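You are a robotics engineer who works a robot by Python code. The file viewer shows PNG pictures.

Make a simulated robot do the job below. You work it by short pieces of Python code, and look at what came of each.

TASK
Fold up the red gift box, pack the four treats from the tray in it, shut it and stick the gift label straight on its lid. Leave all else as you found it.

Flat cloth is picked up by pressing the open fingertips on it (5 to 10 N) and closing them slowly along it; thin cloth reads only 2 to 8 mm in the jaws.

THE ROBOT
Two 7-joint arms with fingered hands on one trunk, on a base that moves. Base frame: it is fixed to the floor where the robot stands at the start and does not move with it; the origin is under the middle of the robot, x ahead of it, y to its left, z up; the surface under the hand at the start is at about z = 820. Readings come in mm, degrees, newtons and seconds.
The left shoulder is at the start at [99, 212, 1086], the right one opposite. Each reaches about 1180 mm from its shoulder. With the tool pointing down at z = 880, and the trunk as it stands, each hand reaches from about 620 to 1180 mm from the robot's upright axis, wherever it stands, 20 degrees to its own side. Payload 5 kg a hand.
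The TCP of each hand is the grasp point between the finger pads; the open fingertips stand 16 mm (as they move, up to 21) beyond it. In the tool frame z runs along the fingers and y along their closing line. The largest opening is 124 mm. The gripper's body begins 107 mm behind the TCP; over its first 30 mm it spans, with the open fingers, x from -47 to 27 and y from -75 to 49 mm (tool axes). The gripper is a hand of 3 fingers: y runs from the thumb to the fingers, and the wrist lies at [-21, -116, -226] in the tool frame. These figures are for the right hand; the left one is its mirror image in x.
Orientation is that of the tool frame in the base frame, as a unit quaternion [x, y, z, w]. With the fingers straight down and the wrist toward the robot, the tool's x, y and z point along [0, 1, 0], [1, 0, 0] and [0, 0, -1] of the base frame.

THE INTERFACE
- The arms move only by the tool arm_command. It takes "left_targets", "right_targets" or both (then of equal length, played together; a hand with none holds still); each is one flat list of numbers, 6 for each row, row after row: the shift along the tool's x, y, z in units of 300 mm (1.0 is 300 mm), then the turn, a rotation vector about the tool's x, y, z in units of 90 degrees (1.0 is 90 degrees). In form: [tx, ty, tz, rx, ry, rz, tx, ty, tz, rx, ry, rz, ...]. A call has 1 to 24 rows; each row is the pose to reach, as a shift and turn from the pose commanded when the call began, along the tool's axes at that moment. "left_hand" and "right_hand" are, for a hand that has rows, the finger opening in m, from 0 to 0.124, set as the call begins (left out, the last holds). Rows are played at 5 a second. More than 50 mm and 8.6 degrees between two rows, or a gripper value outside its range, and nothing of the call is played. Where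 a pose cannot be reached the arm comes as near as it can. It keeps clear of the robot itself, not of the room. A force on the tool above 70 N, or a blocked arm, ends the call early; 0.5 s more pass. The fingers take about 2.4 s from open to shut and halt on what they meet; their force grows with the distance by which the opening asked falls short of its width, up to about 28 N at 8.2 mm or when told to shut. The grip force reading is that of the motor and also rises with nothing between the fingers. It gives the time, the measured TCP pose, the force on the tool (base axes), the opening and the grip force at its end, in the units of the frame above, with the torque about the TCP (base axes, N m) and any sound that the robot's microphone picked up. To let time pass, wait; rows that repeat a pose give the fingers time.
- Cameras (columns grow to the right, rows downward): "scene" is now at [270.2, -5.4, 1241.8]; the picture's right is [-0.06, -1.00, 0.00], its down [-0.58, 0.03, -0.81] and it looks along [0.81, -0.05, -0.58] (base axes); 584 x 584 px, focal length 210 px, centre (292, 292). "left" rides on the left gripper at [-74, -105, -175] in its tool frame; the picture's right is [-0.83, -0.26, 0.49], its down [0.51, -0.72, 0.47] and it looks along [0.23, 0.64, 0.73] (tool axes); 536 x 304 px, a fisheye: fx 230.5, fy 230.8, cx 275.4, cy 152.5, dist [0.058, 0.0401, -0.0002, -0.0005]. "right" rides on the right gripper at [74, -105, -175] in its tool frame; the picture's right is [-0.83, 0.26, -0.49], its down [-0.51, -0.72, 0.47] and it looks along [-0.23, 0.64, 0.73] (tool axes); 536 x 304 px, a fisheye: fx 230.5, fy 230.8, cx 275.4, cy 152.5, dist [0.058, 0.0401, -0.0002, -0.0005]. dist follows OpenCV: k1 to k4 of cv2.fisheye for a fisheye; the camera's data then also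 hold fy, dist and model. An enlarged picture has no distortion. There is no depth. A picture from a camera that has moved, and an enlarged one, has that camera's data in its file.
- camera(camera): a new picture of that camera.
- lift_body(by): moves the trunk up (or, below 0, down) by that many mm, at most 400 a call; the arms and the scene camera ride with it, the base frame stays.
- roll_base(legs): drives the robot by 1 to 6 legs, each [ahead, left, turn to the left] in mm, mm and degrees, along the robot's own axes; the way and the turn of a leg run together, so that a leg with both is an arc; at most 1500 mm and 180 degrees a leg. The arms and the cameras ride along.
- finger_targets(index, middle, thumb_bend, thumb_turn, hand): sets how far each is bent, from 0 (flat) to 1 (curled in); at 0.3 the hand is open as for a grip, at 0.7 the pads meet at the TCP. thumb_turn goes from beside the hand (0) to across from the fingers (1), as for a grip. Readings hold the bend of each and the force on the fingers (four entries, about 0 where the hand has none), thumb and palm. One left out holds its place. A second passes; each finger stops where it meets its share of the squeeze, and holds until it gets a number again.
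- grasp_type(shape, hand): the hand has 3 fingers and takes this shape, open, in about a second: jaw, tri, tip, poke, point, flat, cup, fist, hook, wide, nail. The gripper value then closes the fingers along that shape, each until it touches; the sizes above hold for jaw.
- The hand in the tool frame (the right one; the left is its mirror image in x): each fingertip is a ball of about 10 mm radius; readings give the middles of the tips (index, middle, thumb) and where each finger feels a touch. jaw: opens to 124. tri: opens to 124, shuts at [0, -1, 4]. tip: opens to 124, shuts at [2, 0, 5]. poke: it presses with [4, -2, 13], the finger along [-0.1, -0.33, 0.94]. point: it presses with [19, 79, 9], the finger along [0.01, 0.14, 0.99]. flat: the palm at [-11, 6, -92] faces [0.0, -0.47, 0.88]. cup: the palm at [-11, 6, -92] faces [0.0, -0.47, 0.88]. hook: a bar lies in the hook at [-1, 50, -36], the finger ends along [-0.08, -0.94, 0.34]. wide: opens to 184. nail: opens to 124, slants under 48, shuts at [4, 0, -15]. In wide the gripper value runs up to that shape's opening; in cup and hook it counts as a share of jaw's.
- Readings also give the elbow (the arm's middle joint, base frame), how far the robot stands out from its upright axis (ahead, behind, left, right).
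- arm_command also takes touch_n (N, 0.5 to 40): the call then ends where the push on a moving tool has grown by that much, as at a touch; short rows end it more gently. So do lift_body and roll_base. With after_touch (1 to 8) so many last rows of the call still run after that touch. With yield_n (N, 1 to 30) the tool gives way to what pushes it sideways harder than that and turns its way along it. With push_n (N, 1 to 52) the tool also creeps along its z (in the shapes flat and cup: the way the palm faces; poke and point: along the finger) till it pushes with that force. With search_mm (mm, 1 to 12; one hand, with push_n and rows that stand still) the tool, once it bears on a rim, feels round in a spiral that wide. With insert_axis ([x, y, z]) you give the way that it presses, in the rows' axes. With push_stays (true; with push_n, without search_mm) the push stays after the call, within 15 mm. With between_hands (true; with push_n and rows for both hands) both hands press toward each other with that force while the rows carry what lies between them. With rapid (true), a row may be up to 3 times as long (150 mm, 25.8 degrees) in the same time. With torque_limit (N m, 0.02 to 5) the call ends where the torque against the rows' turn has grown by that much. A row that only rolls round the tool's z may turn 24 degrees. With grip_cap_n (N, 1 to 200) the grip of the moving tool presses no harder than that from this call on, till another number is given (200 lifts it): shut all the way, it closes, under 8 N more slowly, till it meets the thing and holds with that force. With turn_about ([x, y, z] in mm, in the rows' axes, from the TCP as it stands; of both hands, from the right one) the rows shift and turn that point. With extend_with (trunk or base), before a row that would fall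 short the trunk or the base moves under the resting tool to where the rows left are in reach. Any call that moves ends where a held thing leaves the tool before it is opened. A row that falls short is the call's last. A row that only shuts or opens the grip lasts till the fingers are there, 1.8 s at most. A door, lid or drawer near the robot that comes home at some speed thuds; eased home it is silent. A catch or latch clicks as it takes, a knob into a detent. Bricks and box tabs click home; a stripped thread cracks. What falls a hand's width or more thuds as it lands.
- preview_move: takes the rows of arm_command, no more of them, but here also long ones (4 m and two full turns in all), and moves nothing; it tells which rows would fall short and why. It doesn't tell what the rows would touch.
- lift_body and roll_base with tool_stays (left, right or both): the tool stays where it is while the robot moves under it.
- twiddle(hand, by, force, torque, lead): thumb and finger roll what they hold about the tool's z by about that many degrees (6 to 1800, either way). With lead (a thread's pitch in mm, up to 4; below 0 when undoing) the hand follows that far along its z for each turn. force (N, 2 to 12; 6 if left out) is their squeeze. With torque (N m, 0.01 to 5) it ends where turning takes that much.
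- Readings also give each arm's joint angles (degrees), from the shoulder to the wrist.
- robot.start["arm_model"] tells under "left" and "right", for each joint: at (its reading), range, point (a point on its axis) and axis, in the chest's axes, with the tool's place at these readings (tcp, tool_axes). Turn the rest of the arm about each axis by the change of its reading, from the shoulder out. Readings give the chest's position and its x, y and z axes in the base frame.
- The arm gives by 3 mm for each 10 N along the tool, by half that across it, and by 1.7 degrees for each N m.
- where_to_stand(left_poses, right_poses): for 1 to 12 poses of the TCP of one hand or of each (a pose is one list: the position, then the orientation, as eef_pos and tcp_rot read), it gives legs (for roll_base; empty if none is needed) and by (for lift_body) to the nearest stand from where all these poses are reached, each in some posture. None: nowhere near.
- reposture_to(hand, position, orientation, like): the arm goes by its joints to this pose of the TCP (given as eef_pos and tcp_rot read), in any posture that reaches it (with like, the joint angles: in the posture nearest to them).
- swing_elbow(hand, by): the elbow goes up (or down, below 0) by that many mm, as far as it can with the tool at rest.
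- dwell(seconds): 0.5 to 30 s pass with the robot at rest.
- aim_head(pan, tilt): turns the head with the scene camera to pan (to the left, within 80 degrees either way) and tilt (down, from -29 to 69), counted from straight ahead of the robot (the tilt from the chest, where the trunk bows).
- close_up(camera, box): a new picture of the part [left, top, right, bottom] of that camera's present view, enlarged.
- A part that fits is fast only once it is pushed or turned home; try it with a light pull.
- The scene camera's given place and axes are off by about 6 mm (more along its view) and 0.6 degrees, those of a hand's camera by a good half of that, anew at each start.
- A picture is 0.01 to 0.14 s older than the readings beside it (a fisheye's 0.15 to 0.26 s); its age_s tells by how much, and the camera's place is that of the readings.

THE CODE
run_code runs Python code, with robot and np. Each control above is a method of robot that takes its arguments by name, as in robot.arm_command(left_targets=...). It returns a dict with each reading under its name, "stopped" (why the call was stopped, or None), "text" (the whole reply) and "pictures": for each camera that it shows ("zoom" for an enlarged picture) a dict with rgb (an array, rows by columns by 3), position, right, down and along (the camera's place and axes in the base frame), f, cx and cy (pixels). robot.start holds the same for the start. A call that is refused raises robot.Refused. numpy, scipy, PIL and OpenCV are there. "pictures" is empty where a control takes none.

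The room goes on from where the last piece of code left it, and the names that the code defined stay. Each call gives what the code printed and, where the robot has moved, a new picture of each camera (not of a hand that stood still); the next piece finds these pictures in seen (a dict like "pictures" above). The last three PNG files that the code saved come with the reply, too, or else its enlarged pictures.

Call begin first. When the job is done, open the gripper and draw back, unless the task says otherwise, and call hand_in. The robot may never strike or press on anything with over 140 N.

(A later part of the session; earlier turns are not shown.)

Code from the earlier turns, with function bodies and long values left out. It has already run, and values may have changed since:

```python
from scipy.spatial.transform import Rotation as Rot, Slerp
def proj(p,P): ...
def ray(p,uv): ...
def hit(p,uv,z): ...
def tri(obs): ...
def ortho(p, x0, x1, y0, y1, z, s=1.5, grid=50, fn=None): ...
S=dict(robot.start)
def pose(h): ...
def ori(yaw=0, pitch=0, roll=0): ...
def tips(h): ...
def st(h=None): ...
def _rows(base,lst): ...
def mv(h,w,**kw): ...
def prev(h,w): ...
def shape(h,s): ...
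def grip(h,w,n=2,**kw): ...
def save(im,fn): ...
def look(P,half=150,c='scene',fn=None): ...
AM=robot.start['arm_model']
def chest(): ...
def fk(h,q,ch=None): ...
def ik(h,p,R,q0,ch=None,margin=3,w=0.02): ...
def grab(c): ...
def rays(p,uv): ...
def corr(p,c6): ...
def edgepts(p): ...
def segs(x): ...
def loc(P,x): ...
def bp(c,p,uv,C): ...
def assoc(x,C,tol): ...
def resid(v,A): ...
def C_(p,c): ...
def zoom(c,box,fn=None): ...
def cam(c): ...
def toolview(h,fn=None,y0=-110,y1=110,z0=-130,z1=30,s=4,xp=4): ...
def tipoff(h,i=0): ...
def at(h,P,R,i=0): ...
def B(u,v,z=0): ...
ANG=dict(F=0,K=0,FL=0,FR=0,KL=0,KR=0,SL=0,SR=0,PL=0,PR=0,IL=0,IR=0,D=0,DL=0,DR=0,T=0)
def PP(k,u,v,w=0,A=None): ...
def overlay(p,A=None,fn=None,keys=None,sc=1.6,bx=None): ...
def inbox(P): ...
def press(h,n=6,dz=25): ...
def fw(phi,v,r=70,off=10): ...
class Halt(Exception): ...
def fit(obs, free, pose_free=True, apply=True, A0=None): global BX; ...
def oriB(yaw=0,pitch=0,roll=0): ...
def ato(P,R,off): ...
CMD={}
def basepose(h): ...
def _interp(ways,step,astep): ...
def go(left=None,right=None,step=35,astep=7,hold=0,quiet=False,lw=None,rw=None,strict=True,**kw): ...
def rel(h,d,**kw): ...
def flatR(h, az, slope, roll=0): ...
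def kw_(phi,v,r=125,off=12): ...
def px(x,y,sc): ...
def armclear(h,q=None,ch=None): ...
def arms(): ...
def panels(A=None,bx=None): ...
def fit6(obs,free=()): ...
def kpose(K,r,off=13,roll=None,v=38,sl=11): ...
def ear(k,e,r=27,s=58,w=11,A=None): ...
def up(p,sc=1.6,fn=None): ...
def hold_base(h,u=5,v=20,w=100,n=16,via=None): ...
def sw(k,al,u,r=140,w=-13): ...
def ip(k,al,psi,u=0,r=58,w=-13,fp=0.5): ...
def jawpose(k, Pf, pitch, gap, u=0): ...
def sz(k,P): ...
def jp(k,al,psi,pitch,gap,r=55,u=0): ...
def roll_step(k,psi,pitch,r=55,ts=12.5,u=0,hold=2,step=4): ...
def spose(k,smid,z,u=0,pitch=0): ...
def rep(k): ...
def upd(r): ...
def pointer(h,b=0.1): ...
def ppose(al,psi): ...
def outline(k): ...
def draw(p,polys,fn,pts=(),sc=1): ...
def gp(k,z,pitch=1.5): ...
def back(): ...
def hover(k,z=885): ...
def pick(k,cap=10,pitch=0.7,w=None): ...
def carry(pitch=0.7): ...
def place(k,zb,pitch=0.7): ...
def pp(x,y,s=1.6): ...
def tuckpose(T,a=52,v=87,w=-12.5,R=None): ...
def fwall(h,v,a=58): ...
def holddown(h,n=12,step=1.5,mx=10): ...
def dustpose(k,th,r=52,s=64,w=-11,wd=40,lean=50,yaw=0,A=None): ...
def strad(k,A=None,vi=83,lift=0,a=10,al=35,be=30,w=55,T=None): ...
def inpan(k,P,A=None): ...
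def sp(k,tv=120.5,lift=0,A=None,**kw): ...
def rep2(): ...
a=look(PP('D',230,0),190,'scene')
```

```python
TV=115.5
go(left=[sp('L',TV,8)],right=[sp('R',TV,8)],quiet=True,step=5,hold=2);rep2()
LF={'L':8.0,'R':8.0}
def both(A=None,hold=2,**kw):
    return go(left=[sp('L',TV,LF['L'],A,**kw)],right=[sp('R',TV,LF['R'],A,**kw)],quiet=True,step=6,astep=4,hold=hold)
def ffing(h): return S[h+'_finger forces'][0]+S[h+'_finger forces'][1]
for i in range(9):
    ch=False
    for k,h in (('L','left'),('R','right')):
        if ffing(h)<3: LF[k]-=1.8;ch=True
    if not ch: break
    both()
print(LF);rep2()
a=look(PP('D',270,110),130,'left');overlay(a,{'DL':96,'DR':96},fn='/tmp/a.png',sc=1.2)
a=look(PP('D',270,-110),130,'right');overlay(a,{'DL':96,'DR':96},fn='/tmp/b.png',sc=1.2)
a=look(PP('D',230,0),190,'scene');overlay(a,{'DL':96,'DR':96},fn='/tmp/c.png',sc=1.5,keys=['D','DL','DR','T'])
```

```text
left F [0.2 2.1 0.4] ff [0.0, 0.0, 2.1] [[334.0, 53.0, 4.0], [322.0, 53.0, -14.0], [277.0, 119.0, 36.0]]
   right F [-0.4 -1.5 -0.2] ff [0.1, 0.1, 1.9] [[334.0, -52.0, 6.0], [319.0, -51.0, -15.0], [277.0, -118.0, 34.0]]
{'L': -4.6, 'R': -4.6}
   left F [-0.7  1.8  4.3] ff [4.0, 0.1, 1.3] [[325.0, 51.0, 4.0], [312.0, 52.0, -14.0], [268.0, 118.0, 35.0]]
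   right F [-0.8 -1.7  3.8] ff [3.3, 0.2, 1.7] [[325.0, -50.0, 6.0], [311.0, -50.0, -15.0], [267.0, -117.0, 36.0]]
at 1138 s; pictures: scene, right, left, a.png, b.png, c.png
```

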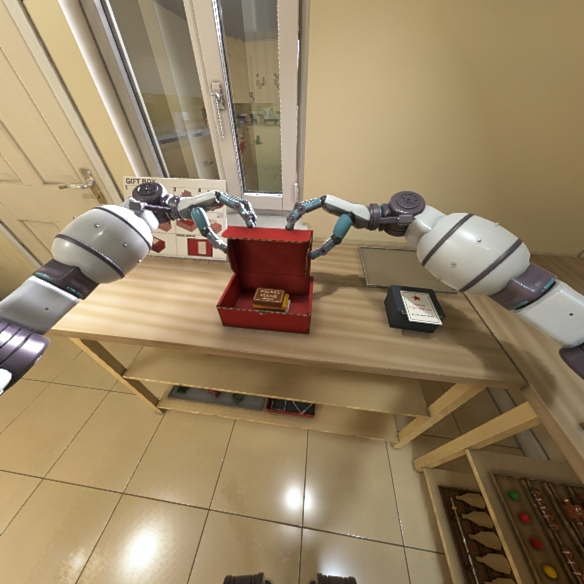

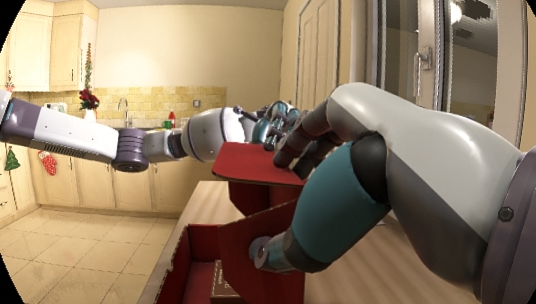

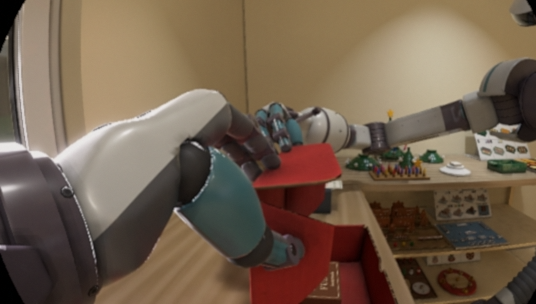

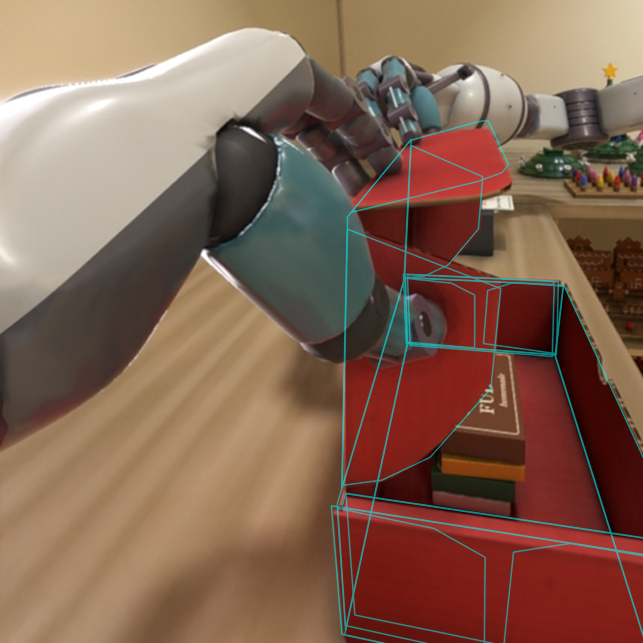

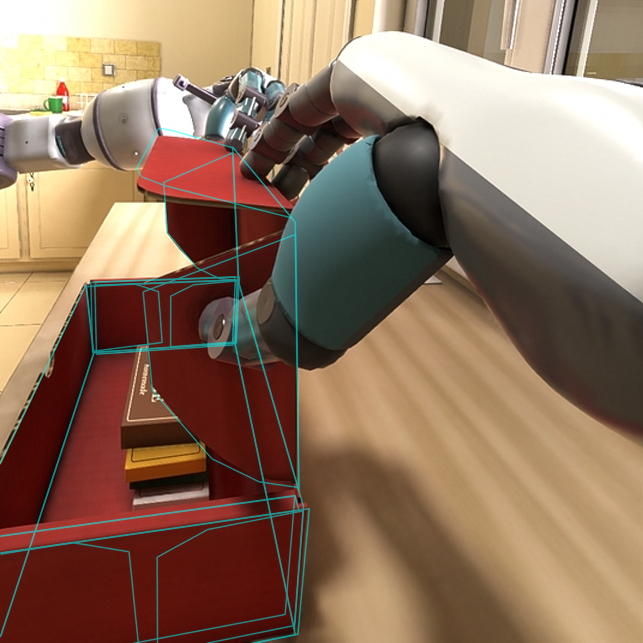

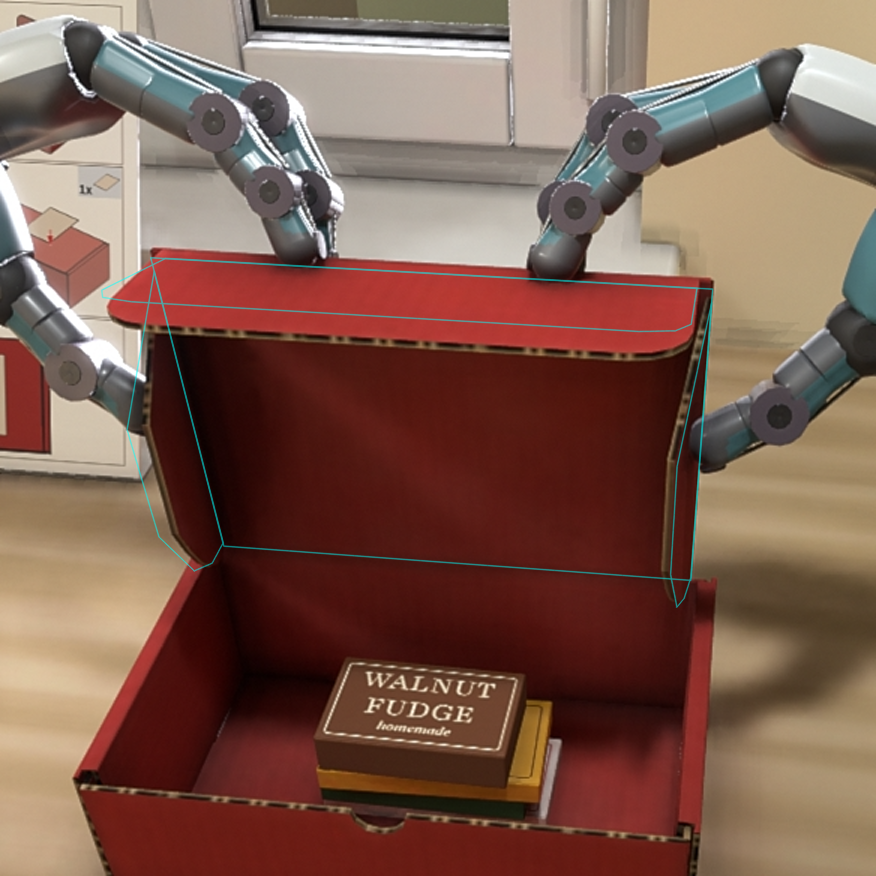

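```python
TV=117
def lidto(Ds):
    for D in Ds:
        both({'D':D})
        print(D,LF,end=' ')
        for h in ('left','right'): print(h[0],np.round(S[h+'_mean force'],1),[S[h+'_finger forces'][i] for i in (0,1,4)],end=' ')
        print()
        for k,h in (('L','left'),('R','right')):
            f=ffing(h)
            if f<2.8: LF[k]-=1.0
            elif f>6: LF[k]+=1.0
            if np.linalg.norm(S[h+'_mean force'])>12: raise Halt('force')
lidto((9,14,20,26))
A={'DL':96,'DR':96,'D':26,'T':80}
arms()
a=look(PP('D',250,110,0,A),140,'left');overlay(a,A,fn='/tmp/a.png',sc=1.2)
a=look(PP('D',250,-110,0,A),140,'right');overlay(a,A,fn='/tmp/b.png',sc=1.2)
a=look(PP('D',230,0,0,A),190,'scene');overlay(a,A,fn='/tmp/c.png',sc=1.5,keys=['D','DL','DR','T','F'])
```

```text
9 {'L': -4.6, 'R': -4.6} l [-1.1  0.1  2.6] [3.0, 0.1, 1.5] r [-0.5  0.6  3.1] [2.5, 0.4, 1.4] 
14 {'L': -4.6, 'R': -4.6} l [-0.9  1.   2.1] [2.3, 0.7, 1.8] r [-0.2  0.1  3.1] [3.2, 0.1, 1.4] 
20 {'L': -4.6, 'R': -4.6} l [0.4 1.  1.2] [1.1, 0.5, 1.3] r [-0.8 -0.   3.7] [3.7, 0.0, 1.7] 
26 {'L': -5.6, 'R': -4.6} l [-0.4  1.5  3.1] [2.5, 0.3, 1.3] r [-1.7 -0.6  4.4] [5.4, 0.0, 1.4] 
left q [85.3, 46.7, -39.4, 88.0, 139.6, -75.5, -60.0] elbow [449.5, 579.1, 964.8] clear table/disp (133, 649)
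right q [91.3, 49.6, -55.6, 104.5, 135.8, -43.6, -52.3] elbow [456.9, -517.2, 998.2] clear table/disp (104, 83)
at 1143 s; pictures: scene, right, left, a.png, b.png, c.png
```

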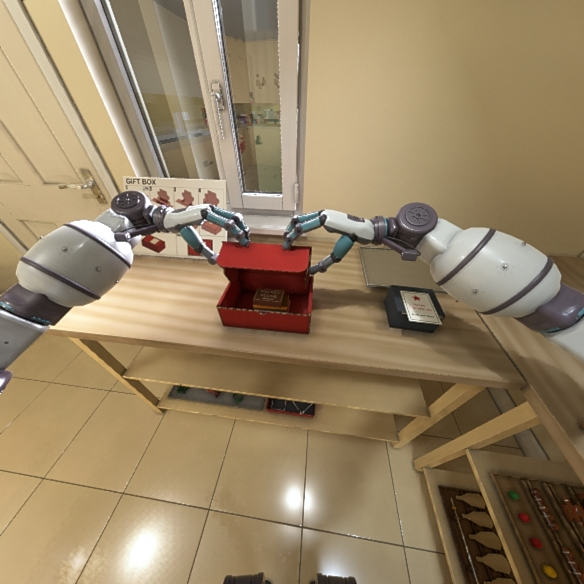

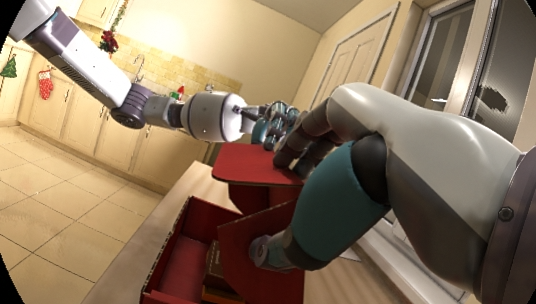

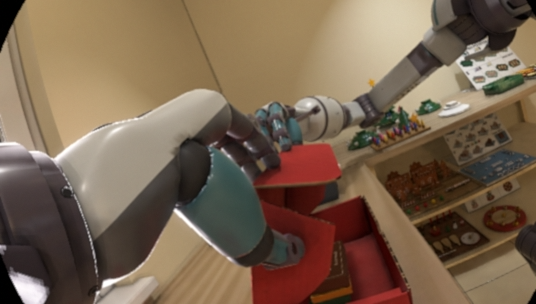

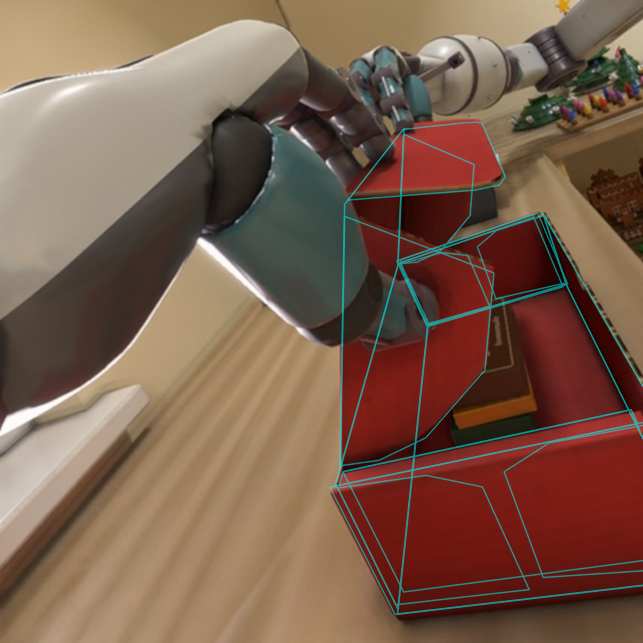

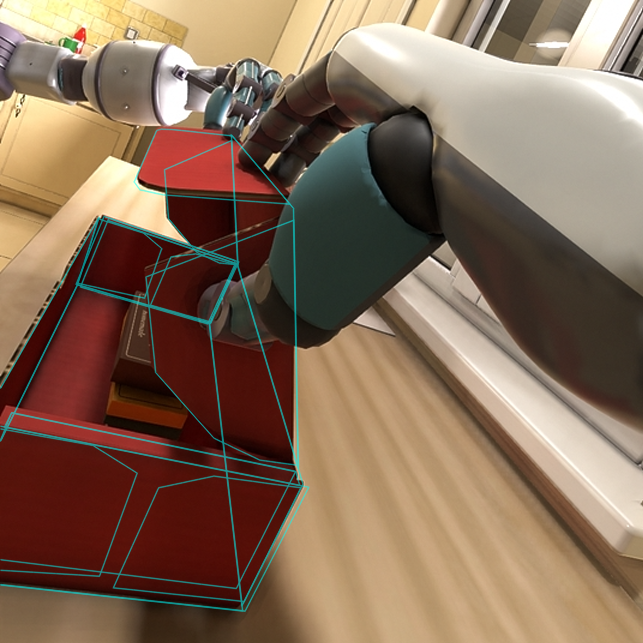

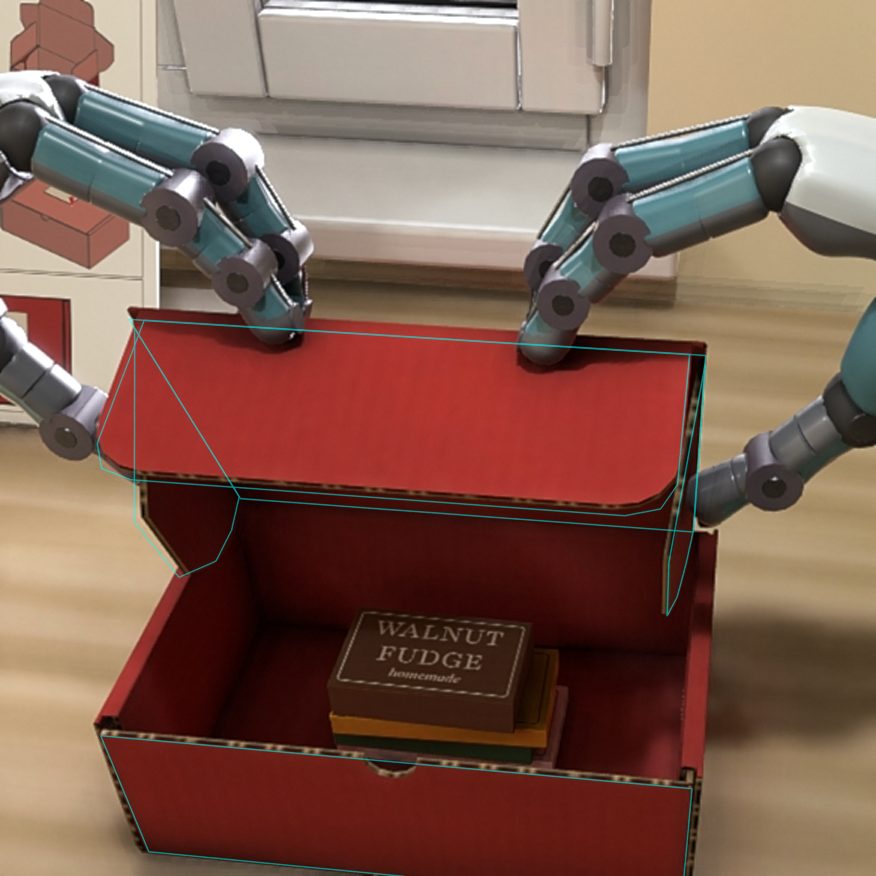

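```python
TV=118.5
lidto((32,38,44))
TV=120
lidto((49,54))
A={'DL':92,'DR':92,'D':54,'T':78}
arms()
a=look(PP('D',250,110,0,A),170,'left');overlay(a,A,fn='/tmp/a.png',sc=1.2)
a=look(PP('D',250,-110,0,A),170,'right');overlay(a,A,fn='/tmp/b.png',sc=1.2)
a=look(PP('D',250,0,0,A),190,'scene');overlay(a,A,fn='/tmp/c.png',sc=1.5,keys=['D','DL','DR','T','F'])
```

```text
32 {'L': -5.6, 'R': -4.6} l [0.  0.4 3.4] [2.4, 1.2, 1.1] r [-2.1  0.6  3.2] [3.1, 0.0, 1.4] 
38 {'L': -5.6, 'R': -4.6} l [-0.9  0.8  1.5] [1.9, 0.4, 1.1] r [-0.5  0.   3.3] [3.1, 0.7, 1.6] 
44 {'L': -6.6, 'R': -4.6} l [-2.2  1.3  0.9] [2.5, 0.0, 1.1] r [ 0.1 -0.9  2.8] [2.6, 2.0, 1.3] 
49 {'L': -7.6, 'R': -4.6} l [-1.6  0.8  1.8] [2.6, 0.4, 1.0] r [-1.2 -0.1  1.7] [1.5, 0.4, 0.9] 
54 {'L': -7.6, 'R': -5.6} l [-0.6  0.6  0.5] [1.9, 0.0, 1.0] r [-1.2 -1.2  1.9] [1.9, 0.0, 1.0] 
left q [70.9, 51.6, -30.4, 100.6, 136.9, -69.0, -87.2] elbow [376.2, 608.9, 931.0] clear table/disp (115, 647)
right q [80.1, 53.8, -50.6, 116.8, 126.2, -35.0, -74.8] elbow [406.1, -543.8, 963.1] clear table/disp (70, 68)
at 1149 s; pictures: scene, right, left, a.png, b.png, c.png
```

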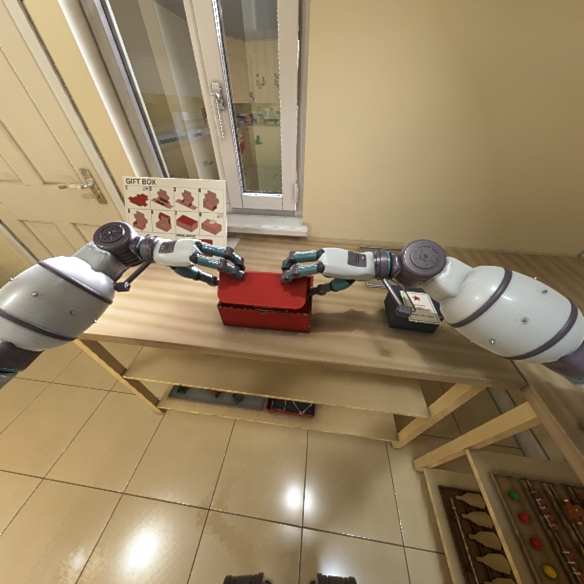

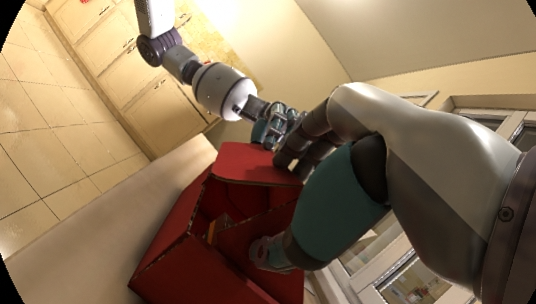

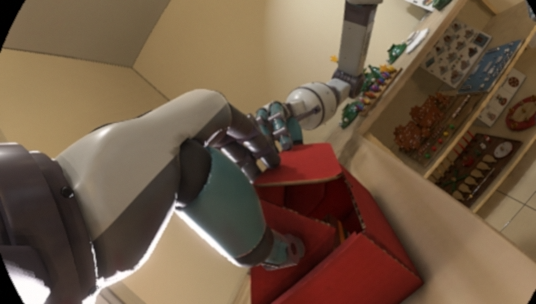

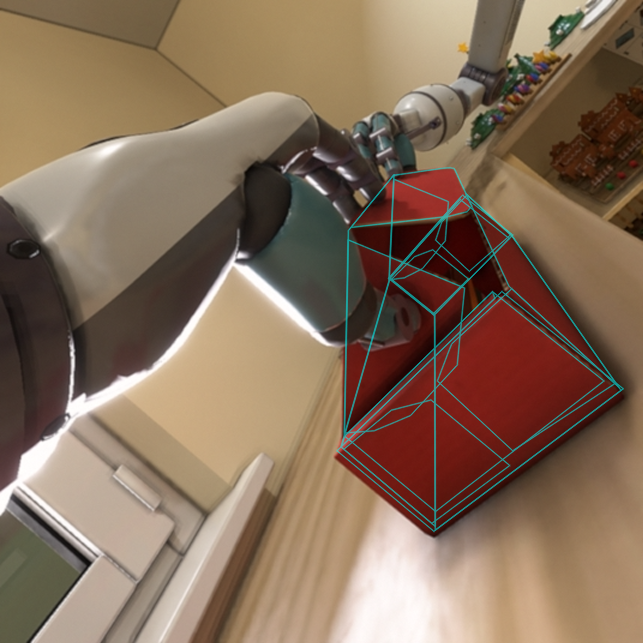

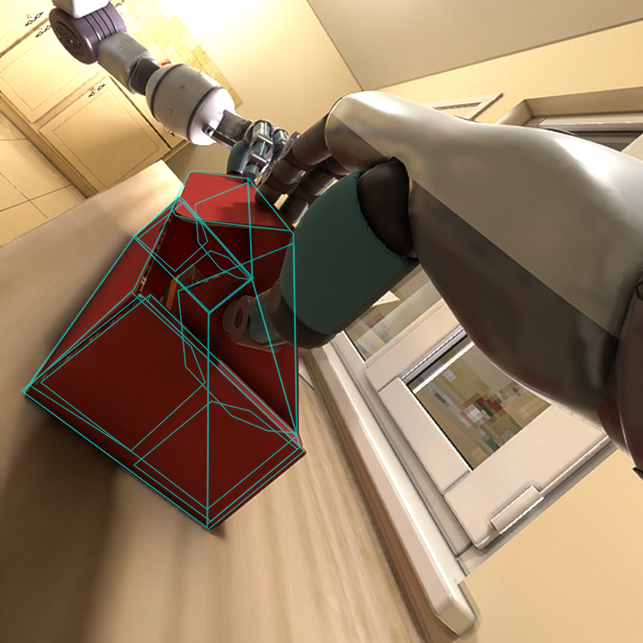

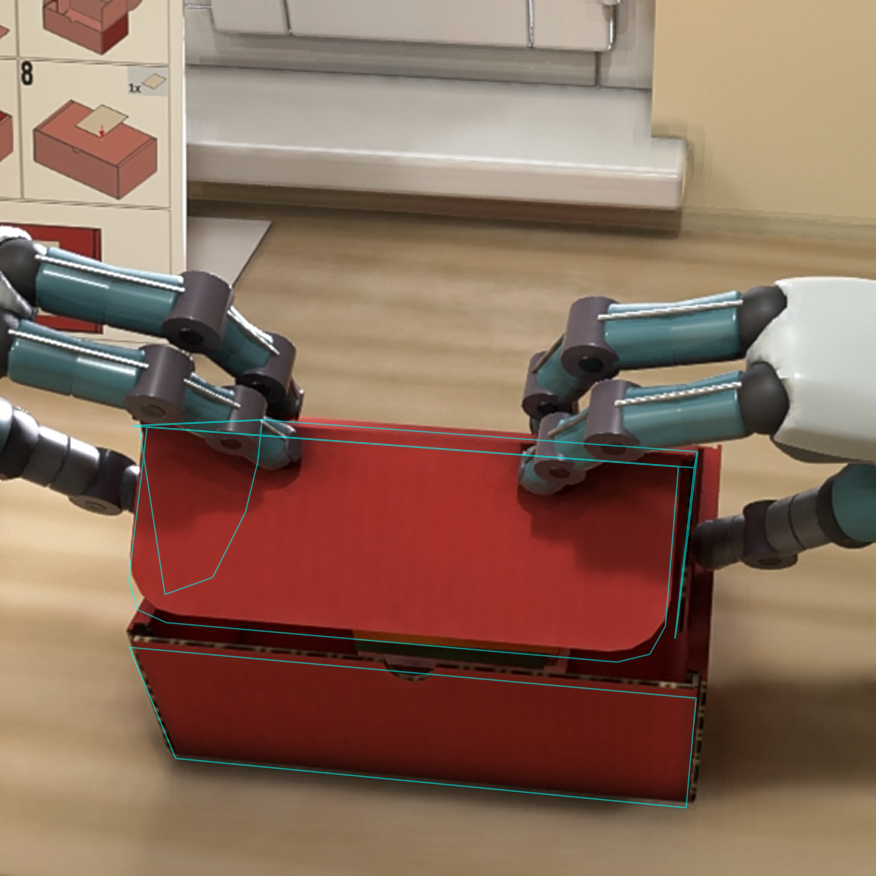

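```python
ANG.update(D=54,DL=91,DR=91,T=76)
print('right cam',cam('right')['position'])
def tk(D,st_=152,v=-15,w=60,up_=0,K=None,dth=46.6):
    # right hand: fingers on lid, thumb on tuck flap; st_ = thumb place along the lid
    A={'D':D}
    if K: A['K']=K
    M=panels(A)[0]['D'];es=M[:3,0];ev=M[:3,1];ed=M[:3,2]
    L=w+21;dd=dth+12.5;ds=np.sqrt(L*L-dd*dd)
    y=(-ds*es-dd*ed)/L;x=ev
    R=Rot.from_matrix(np.c_[x,y,np.cross(x,y)])
    Th=(M@[160+st_,v,dth-up_,1])[:3]
    return (Th-R.apply([0,-w/2-11,4]),R)
q=[110,25,-80,114,47,-98,88]
for D,s_ in ((54,184),(54,152),(70,152),(92,175)):
    P,R=tk(D,s_);q,e,ea=ik('right',P,R,q);print(D,inbox(P),R.apply([0,0,1]).round(2),q,round(e,1),armclear('right',q))
P1=sp('R',135,8);P2=sp('R',175,25)
print(P2[0]+P2[1].apply([74,-105,-175]))
```

```text
right cam [ 624.3 -159.1  991.7]
54 [-60.4 -15.  165.2] [ 0.2 -0.  -1. ] [ 116.4   24.9  -79.9  127.    40.8 -109.5   94.8] 0.0 (216, 154)
54 [-34.3 -15.  146.6] [ 0.2 -0.  -1. ] [ 115.4   25.8  -81.3  124.1   38.6 -105.8   93. ] 0.0 (208, 147)
70 [-47.1 -15.  113.5] [ 0.5 -0.1 -0.9] [ 114.1   24.5  -92.9  130.    17.1 -109.7   99.8] 0.0 (185, 130)
92 [-71.9 -15.   63.8] [ 0.8 -0.1 -0.7] [  91.    23.4  -93.7  129.8  -31.4 -112.    84.8] 0.0 (21, 49)
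[ 591.8 -222.9 1008.1]
at 1149 s; pictures: none, as the robot has not moved
```

```python
TV=128;LF={'L':-3.0,'R':-1.0}
both({'D':54},T=70.5);rep2()
LF={'L':0.0,'R':1.0}
for D in (48,42,36,30,24):
    both({'D':D},T=70.5,hold=1);print(D,[S[h+'_finger forces'][:2] for h in ('left','right')])
    if ffing('left')+ffing('right')<0.4 and D<45: break
go(left=[sp('L',135,22,{'D':D-10}),sp('L',215,35,{'D':D-10})],right=[sp('R',135,22,{'D':D-10}),sp('R',215,35,{'D':D-10})],quiet=True,step=12,astep=4)
go(left=[((740,380,1030),ori(-35))],right=[((730,-170,1030),ori(35))],quiet=True)
arms()
a=look(B(0,0,120),190,'scene');up(a,1.5,'/tmp/c.png')
```

```text
STOPPED stopped in row 4 (right hand): the held thing left the tool; the commanded pose is now the measured one
Traceback (most recent call last):
  File "code148", line 2, in <module>
    both({'D':54},T=70.5);rep2()
    ~~~~^^^^^^^^^^^^^^^^^
  File "code144", line 5, in both
    return go(left=[sp('L',TV,LF['L'],A,**kw)],right=[sp('R',TV,LF['R'],A,**kw)],quiet=True,step=6,astep=4,hold=hold)
  File "code31", line 52, in go
    if strict and (bad or 'out of reach' in r['text'] or (r['stopped'] and 'touch_n' not in kw)): raise Halt('move fell short')
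                                                                                                  ^^^^^^^^^^^^^^^^^^^^^^^^^^^^^
Halt: move fell short
at 1150 s; pictures: scene, right, left
```

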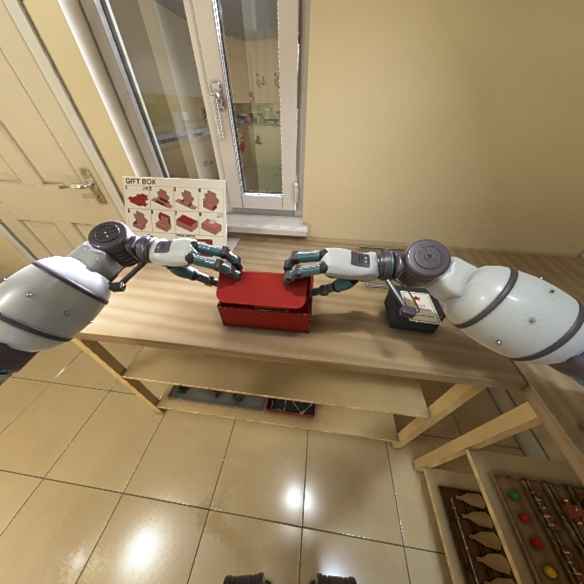

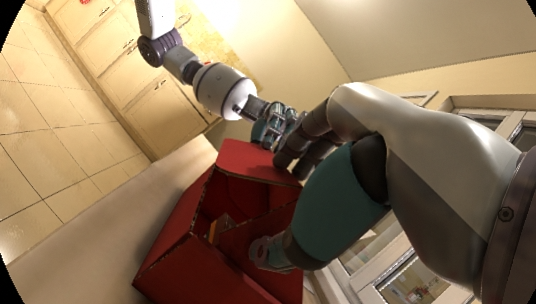

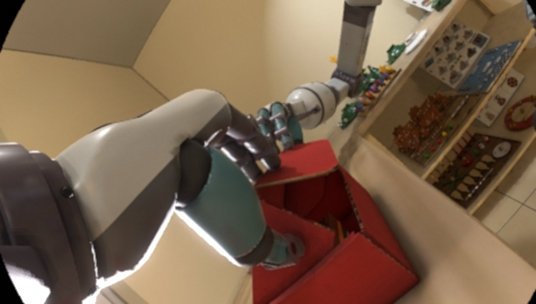

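```python
def retry(f,*a,**k):
    for i in range(3):
        try: return f(*a,**k)
        except Halt:
            if 'left the tool' not in (S.get('stopped') or ''): raise
print(S.get('stopped'))
retry(both,{'D':54},T=70.5);rep2()
LF={'L':0.0,'R':1.0}
for D in (48,42,36,30,24):
    retry(both,{'D':D},T=70.5,hold=1);print(D,[S[h+'_finger forces'][:2] for h in ('left','right')])
    if ffing('left')+ffing('right')<0.4 and D<45: break
go(left=[sp('L',135,22,{'D':D-10}),sp('L',215,35,{'D':D-10})],right=[sp('R',135,22,{'D':D-10}),sp('R',215,35,{'D':D-10})],quiet=True,step=12,astep=4)
go(left=[((740,380,1030),ori(-35))],right=[((730,-170,1030),ori(35))],quiet=True)
arms()
a=look(B(0,0,120),190,'scene');up(a,1.5,'/tmp/c.png')
```

```text
stopped in row 4 (right hand): the held thing left the tool; the commanded pose is now the measured one
   left F [-0.3 -0.3  1.7] ff [1.3, 0.7, 0.1] [[325.0, 63.0, 5.0], [311.0, 63.0, -16.0], [266.0, 129.0, 35.0]]
   right F [-0.1 -0.2  0.2] ff [0.0, 0.1, 0.0] [[328.0, -64.0, 5.0], [313.0, -64.0, -16.0], [269.0, -130.0, 35.0]]
48 [[0.0, 0.2], [0.0, 0.0]]
42 [[0.1, 0.0], [0.0, 0.0]]
left q [97.1, 73.9, -47.0, 115.7, 88.9, -72.5, 4.2] elbow [310.8, 699.1, 1107.1] clear table/disp (330, 743)
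right q [116.1, 66.0, -68.3, 123.7, 81.8, -70.5, 24.4] elbow [390.2, -599.4, 1143.3] clear table/disp (247, 264)
at 1159 s; pictures: scene, right, left, c.png
```

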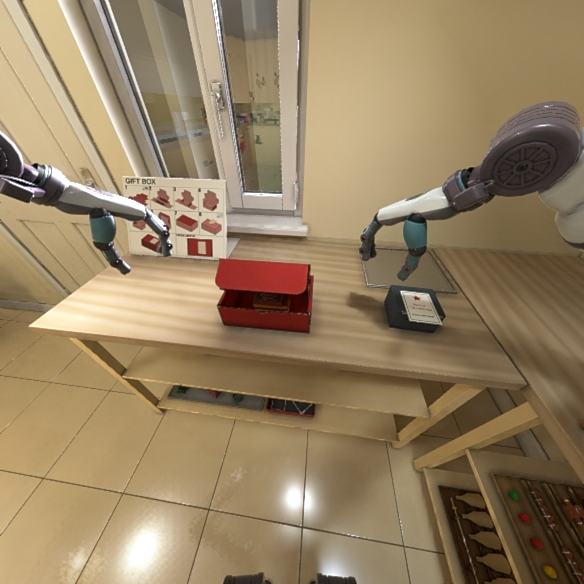

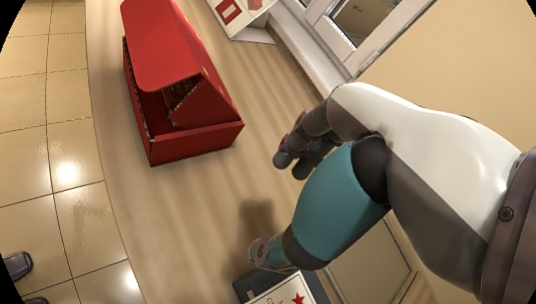

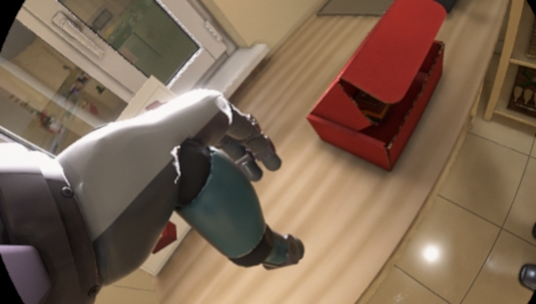

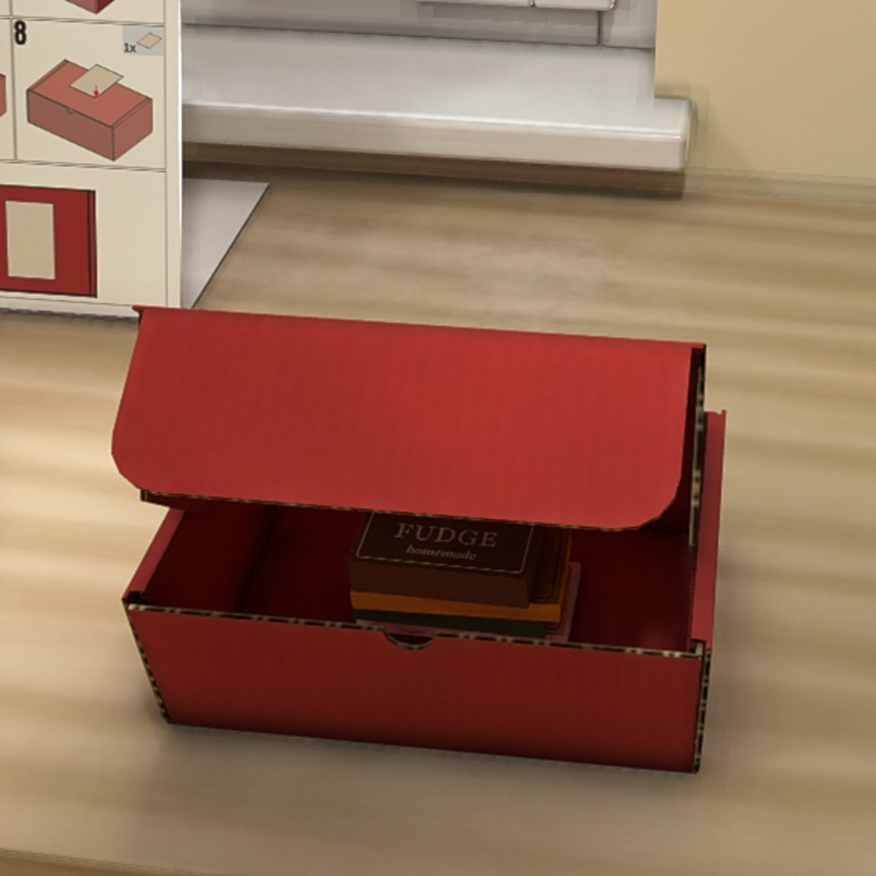

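```python
r=upd(robot.roll_base(legs=[[-70,0,0]]));CMD.clear();print(r['stopped'],S['robot x, y, heading'])
go(left=[((720,380,1010),ori(-40))],right=[((720,-160,1010),ori(45))],quiet=True,rw=60,lw=50)
Z=look(B(0,0,110),190,'scene');up(Z,1.6,'/tmp/a.png')
ZL=look(B(0,0,100),240,'left');up(ZL,1.6,'/tmp/b.png')
ZR=look(B(0,0,100),240,'right');up(ZR,1.6,'/tmp/c.png')
```

```text
None [6.8, 31.1, 0.3]
at 1162 s; pictures: scene, right, left, a.png, b.png, c.png
```

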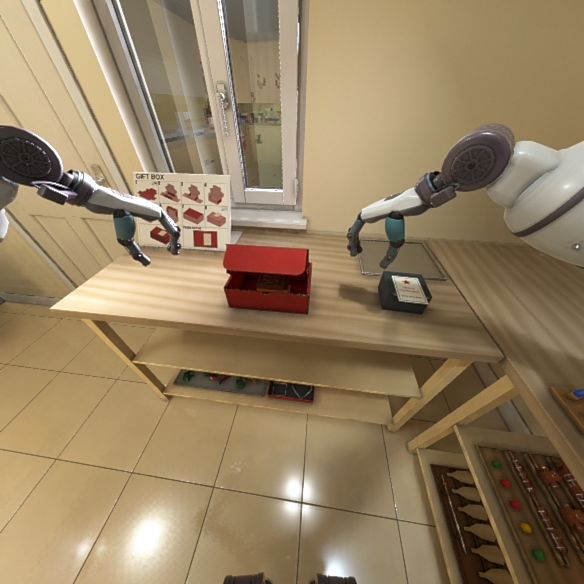

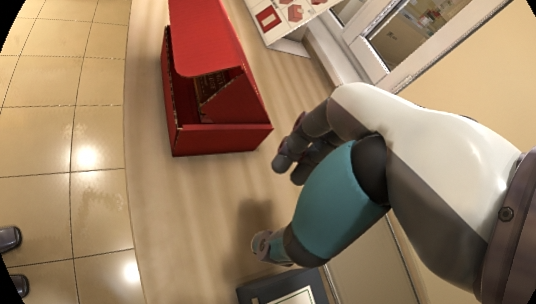

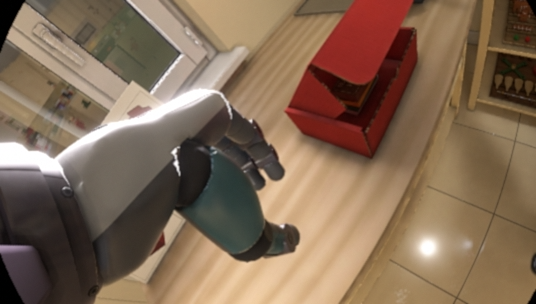

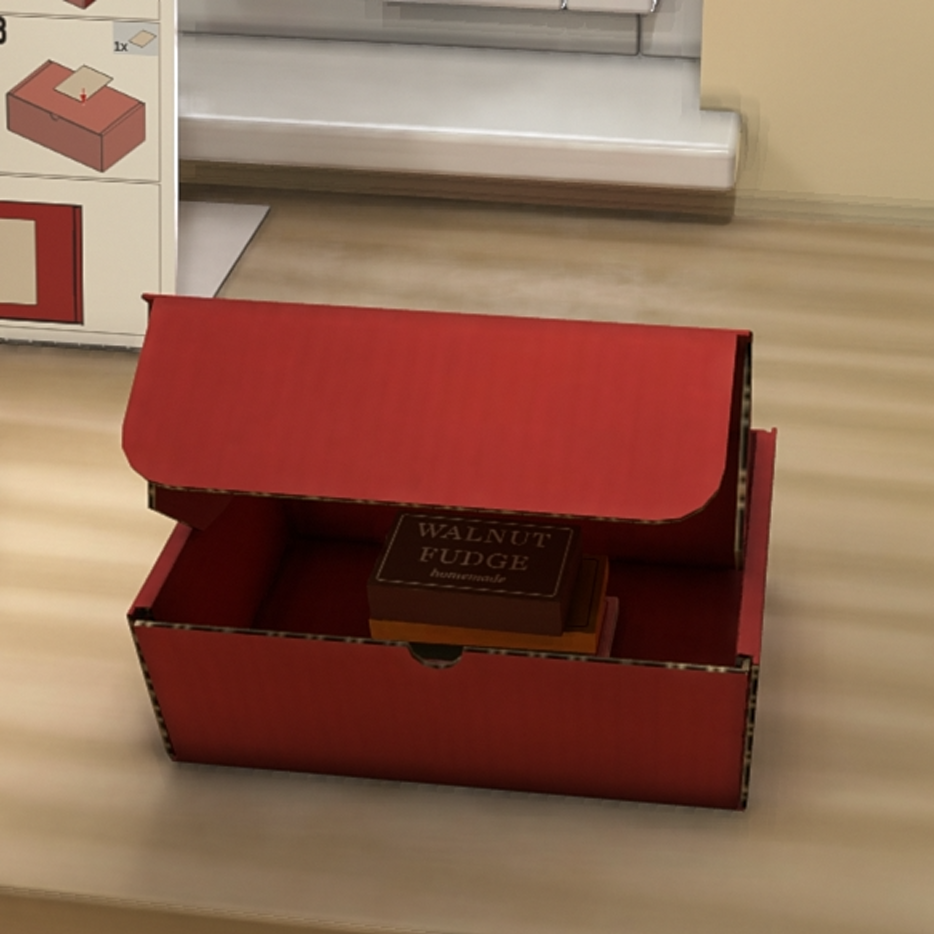

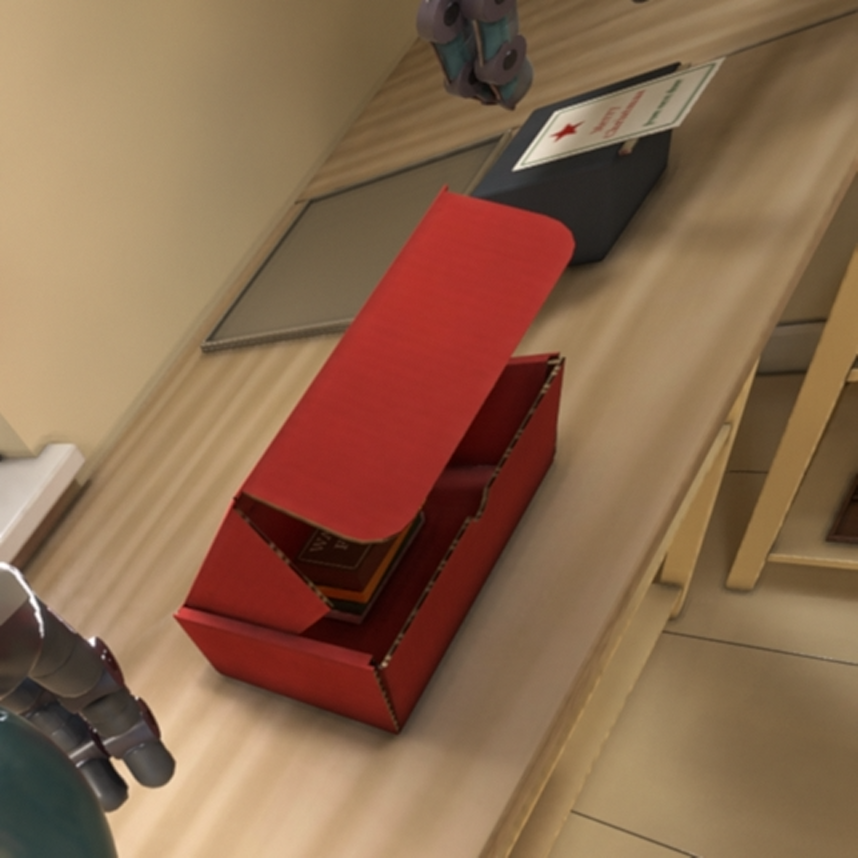

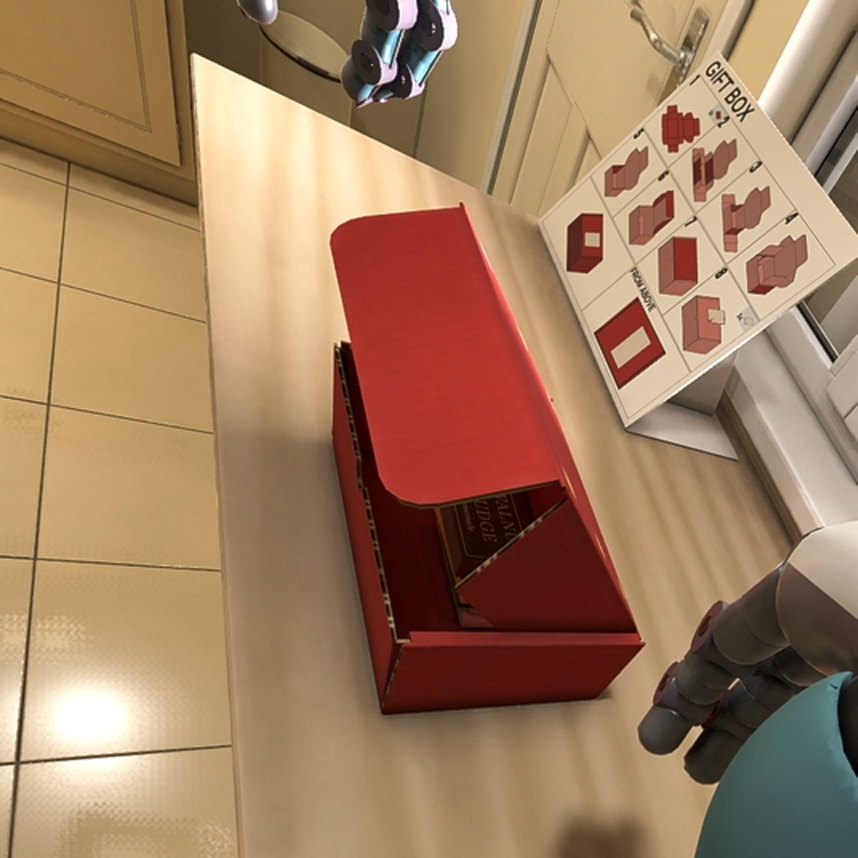

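```python
ANG.update(D=45,T=70,K=87)
obs=[(Z,1.6,[('F',-159.5,119,134,623),('F',-159.5,-119,748,671),('B',-79,121,172,760),('B',-79,-121,744,809),('D',313,-111,751,332),('D',313,111,143,295),('DL',281,183,150,507),('DR',281,-183,738,568),('T',387,-88,672,520),('T',387,88,165,486)]),
(ZL,1.6,[('F',-159.5,-119,563,360),('F',-159.5,119,383,668),('B',-79,122,398,733),('B',79,122,220,673),('DL',281,183,332,607),('D',313,111,236,498),('D',313,-111,446,188)]),
(ZR,1.6,[('F',-159.5,119,337,346),('F',-159.5,-119,396,641),('B',-79,-122,383,713),('B',79,-122,596,698),('D',313,-111,567,486),('D',313,111,463,203),('DR',281,-183,457,585)])]
fit(obs,['F','K','D','T','DL','DR'])
for n,L in dict(ftl=[(Z,134,623),(ZR,337,346),(ZL,383,668)],ftr=[(Z,748,671),(ZR,396,641),(ZL,563,360)],ltl=[(Z,143,295),(ZR,463,203),(ZL,236,498)],ltr=[(Z,751,332),(ZR,567,486),(ZL,446,188)]).items():
    X,res=tri([(p,pp(x,y)) for p,x,y in L]);print(n,inbox(X),res.round(1))
print('hinge',inbox(PP('D',160,0)))
for D,T in ((55,105),(60,105),(63,105),(66,105),(70,105),(63,100)):
    print(D,T,'tip',inbox(PP('T',388,0,-1.4,{'D':D+90-ANG['K'],'T':T})))
q=[110,25,-80,114,47,-98,88]
for D,s_ in ((54,184),(54,152),(70,152)):
    P,R=tk(D,s_);q,e,ea=ik('right',P,R,q);print(D,inbox(P),q,round(e,1),armclear('right',q))
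overlay(ZR,fn='/tmp/c.png')
```

```text
BX [780.1 103.9  -5.6] {'F': 85.9, 'K': 90.2, 'D': 43.1, 'T': 72.6, 'DL': 87.3, 'DR': 88.7} res [0.4 0.5 0.5 1.2 0.9 1.1 1.1 7.9 2.1 1.1 3.5 3.5 2.7 2.8 2.8 1.3 1.5 1.7 0.6 0.4 0.9 1.6 1.6 0.9]
ftl [-81.7 120.6  81.2] [1.4 0.2 1.6]
ftr [ -82.8 -118.7   81.8] [1.7 0.4 2. ]
ltl [-26.8 111.5 194.9] [0.7 0.8 1.4]
ltr [ -27.7 -110.8  195.4] [0.8 1.3 1.8]
hinge [77.7 -0.  84.5]
55 105 tip [-73.7   0.   99.2]
60 105 tip [-74.4   0.   86. ]
63 105 tip [-74.3   0.   78. ]
66 105 tip [-73.7  -0.   70.1]
70 105 tip [-72.3   0.   59.6]
63 100 tip [-80.7   0.   79.8]
54 [-59.4 -15.  166. ] [ 116.9   25.6  -79.9  117.7   40.  -101.6   88.1] 0.0 (222, 185)
54 [-33.5 -15.  147.3] [115.9  25.8 -81.  114.5  38.3 -98.2  86.6] 0.0 (213, 178)
70 [-46.5 -15.  114.3] [ 113.5   26.   -90.2  121.5   16.9 -100.5   94.4] 0.0 (189, 160)
at 1162 s; pictures: c.png
```

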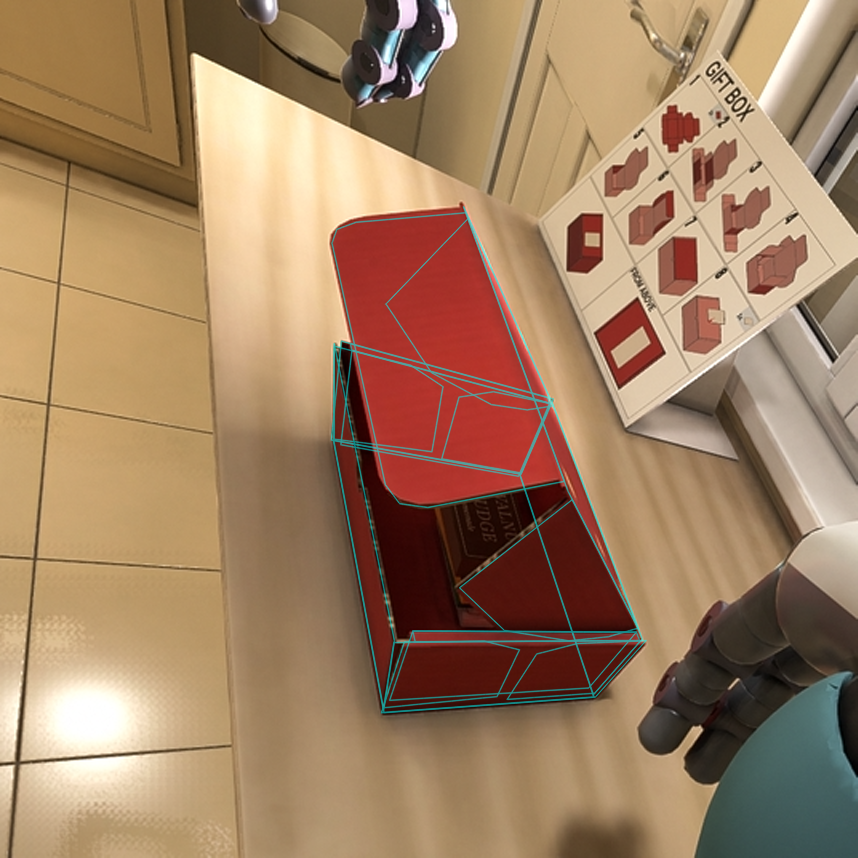

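```python
Rs=oriB(-88)
Ps=B(95,3,48)-Rs.apply([-9,10,5])
print(ik('left',Ps,Rs,S['left_joint angles']))
prev('left',[(Ps+[10,0,130],Rs),(Ps,Rs)])
go(left=[((860,260,1020),ori(-80)),(Ps+[14,0,110],Rs),(Ps+[12,0,0],Rs)],lw=0,quiet=True)
r=go(left=[(Ps+[-3,0,0],Rs)],step=2,touch_n=1.0,quiet=True);print(r['stopped'])
st('left');print([inbox(t) for t in tips('left')])
def tk(D,st_=152,v=0,w=60,up_=0,K=None,dth=46.6,Dor=None):
    A={'D':D}
    if K: A['K']=K
    M=panels(A)[0]['D'];es=M[:3,0];ev=M[:3,1];ed=M[:3,2]
    L=w+21;dd=dth+12.5;ds=np.sqrt(L*L-dd*dd)
    y=(-ds*es-dd*ed)/L;x=ev
    R=Rot.from_matrix(np.c_[x,y,np.cross(x,y)])
    Th=(M@[160+st_,v,dth-up_,1])[:3]
    return (Th-R.apply([0,-w/2-11,4]),R)
P,R=tk(43,188,up_=8);print(inbox(P),R.apply([0,0,1]))
prev('right',[(P+[-15,-60,70],R),(P+[-8,0,55],R),(P,R)])
```

```text
(array([102.8,  23.3, -56.4,  62.4,  94.2, -84.9, -61.3]), np.float64(0.010592163443611566), np.float64(0.003398138552694896))
every row is in reach
left fingertips at the last pose, as now bent (base frame): [[870.0, 73.0, 868.0], [895.0, 70.0, 868.0], [884.0, 142.0, 869.0]]
None
left pos [879.8 108.2 872.7] z [-0.0, 0.0, -1.0] y [-0.07, -1.0, -0.0] F [0.9, -0.6, 0.3] w 0.1 ff [0.4, 0.0, 0.0, 0.1, 0.0, 0.0]
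[array([91.2,  7.9, 47.6]), array([113.9,  11.2,  50.4]), array([99.3, 19.2, 50.2])]
[-38.3   0.  199.1] [ 0. -0. -1.]
every row is in reach
right fingertips at the last pose, as now bent (base frame): [[782.0, 112.0, 1016.0], [779.0, 88.0, 1016.0], [700.0, 112.0, 1017.0]]
at 1168 s; pictures: scene, left
```

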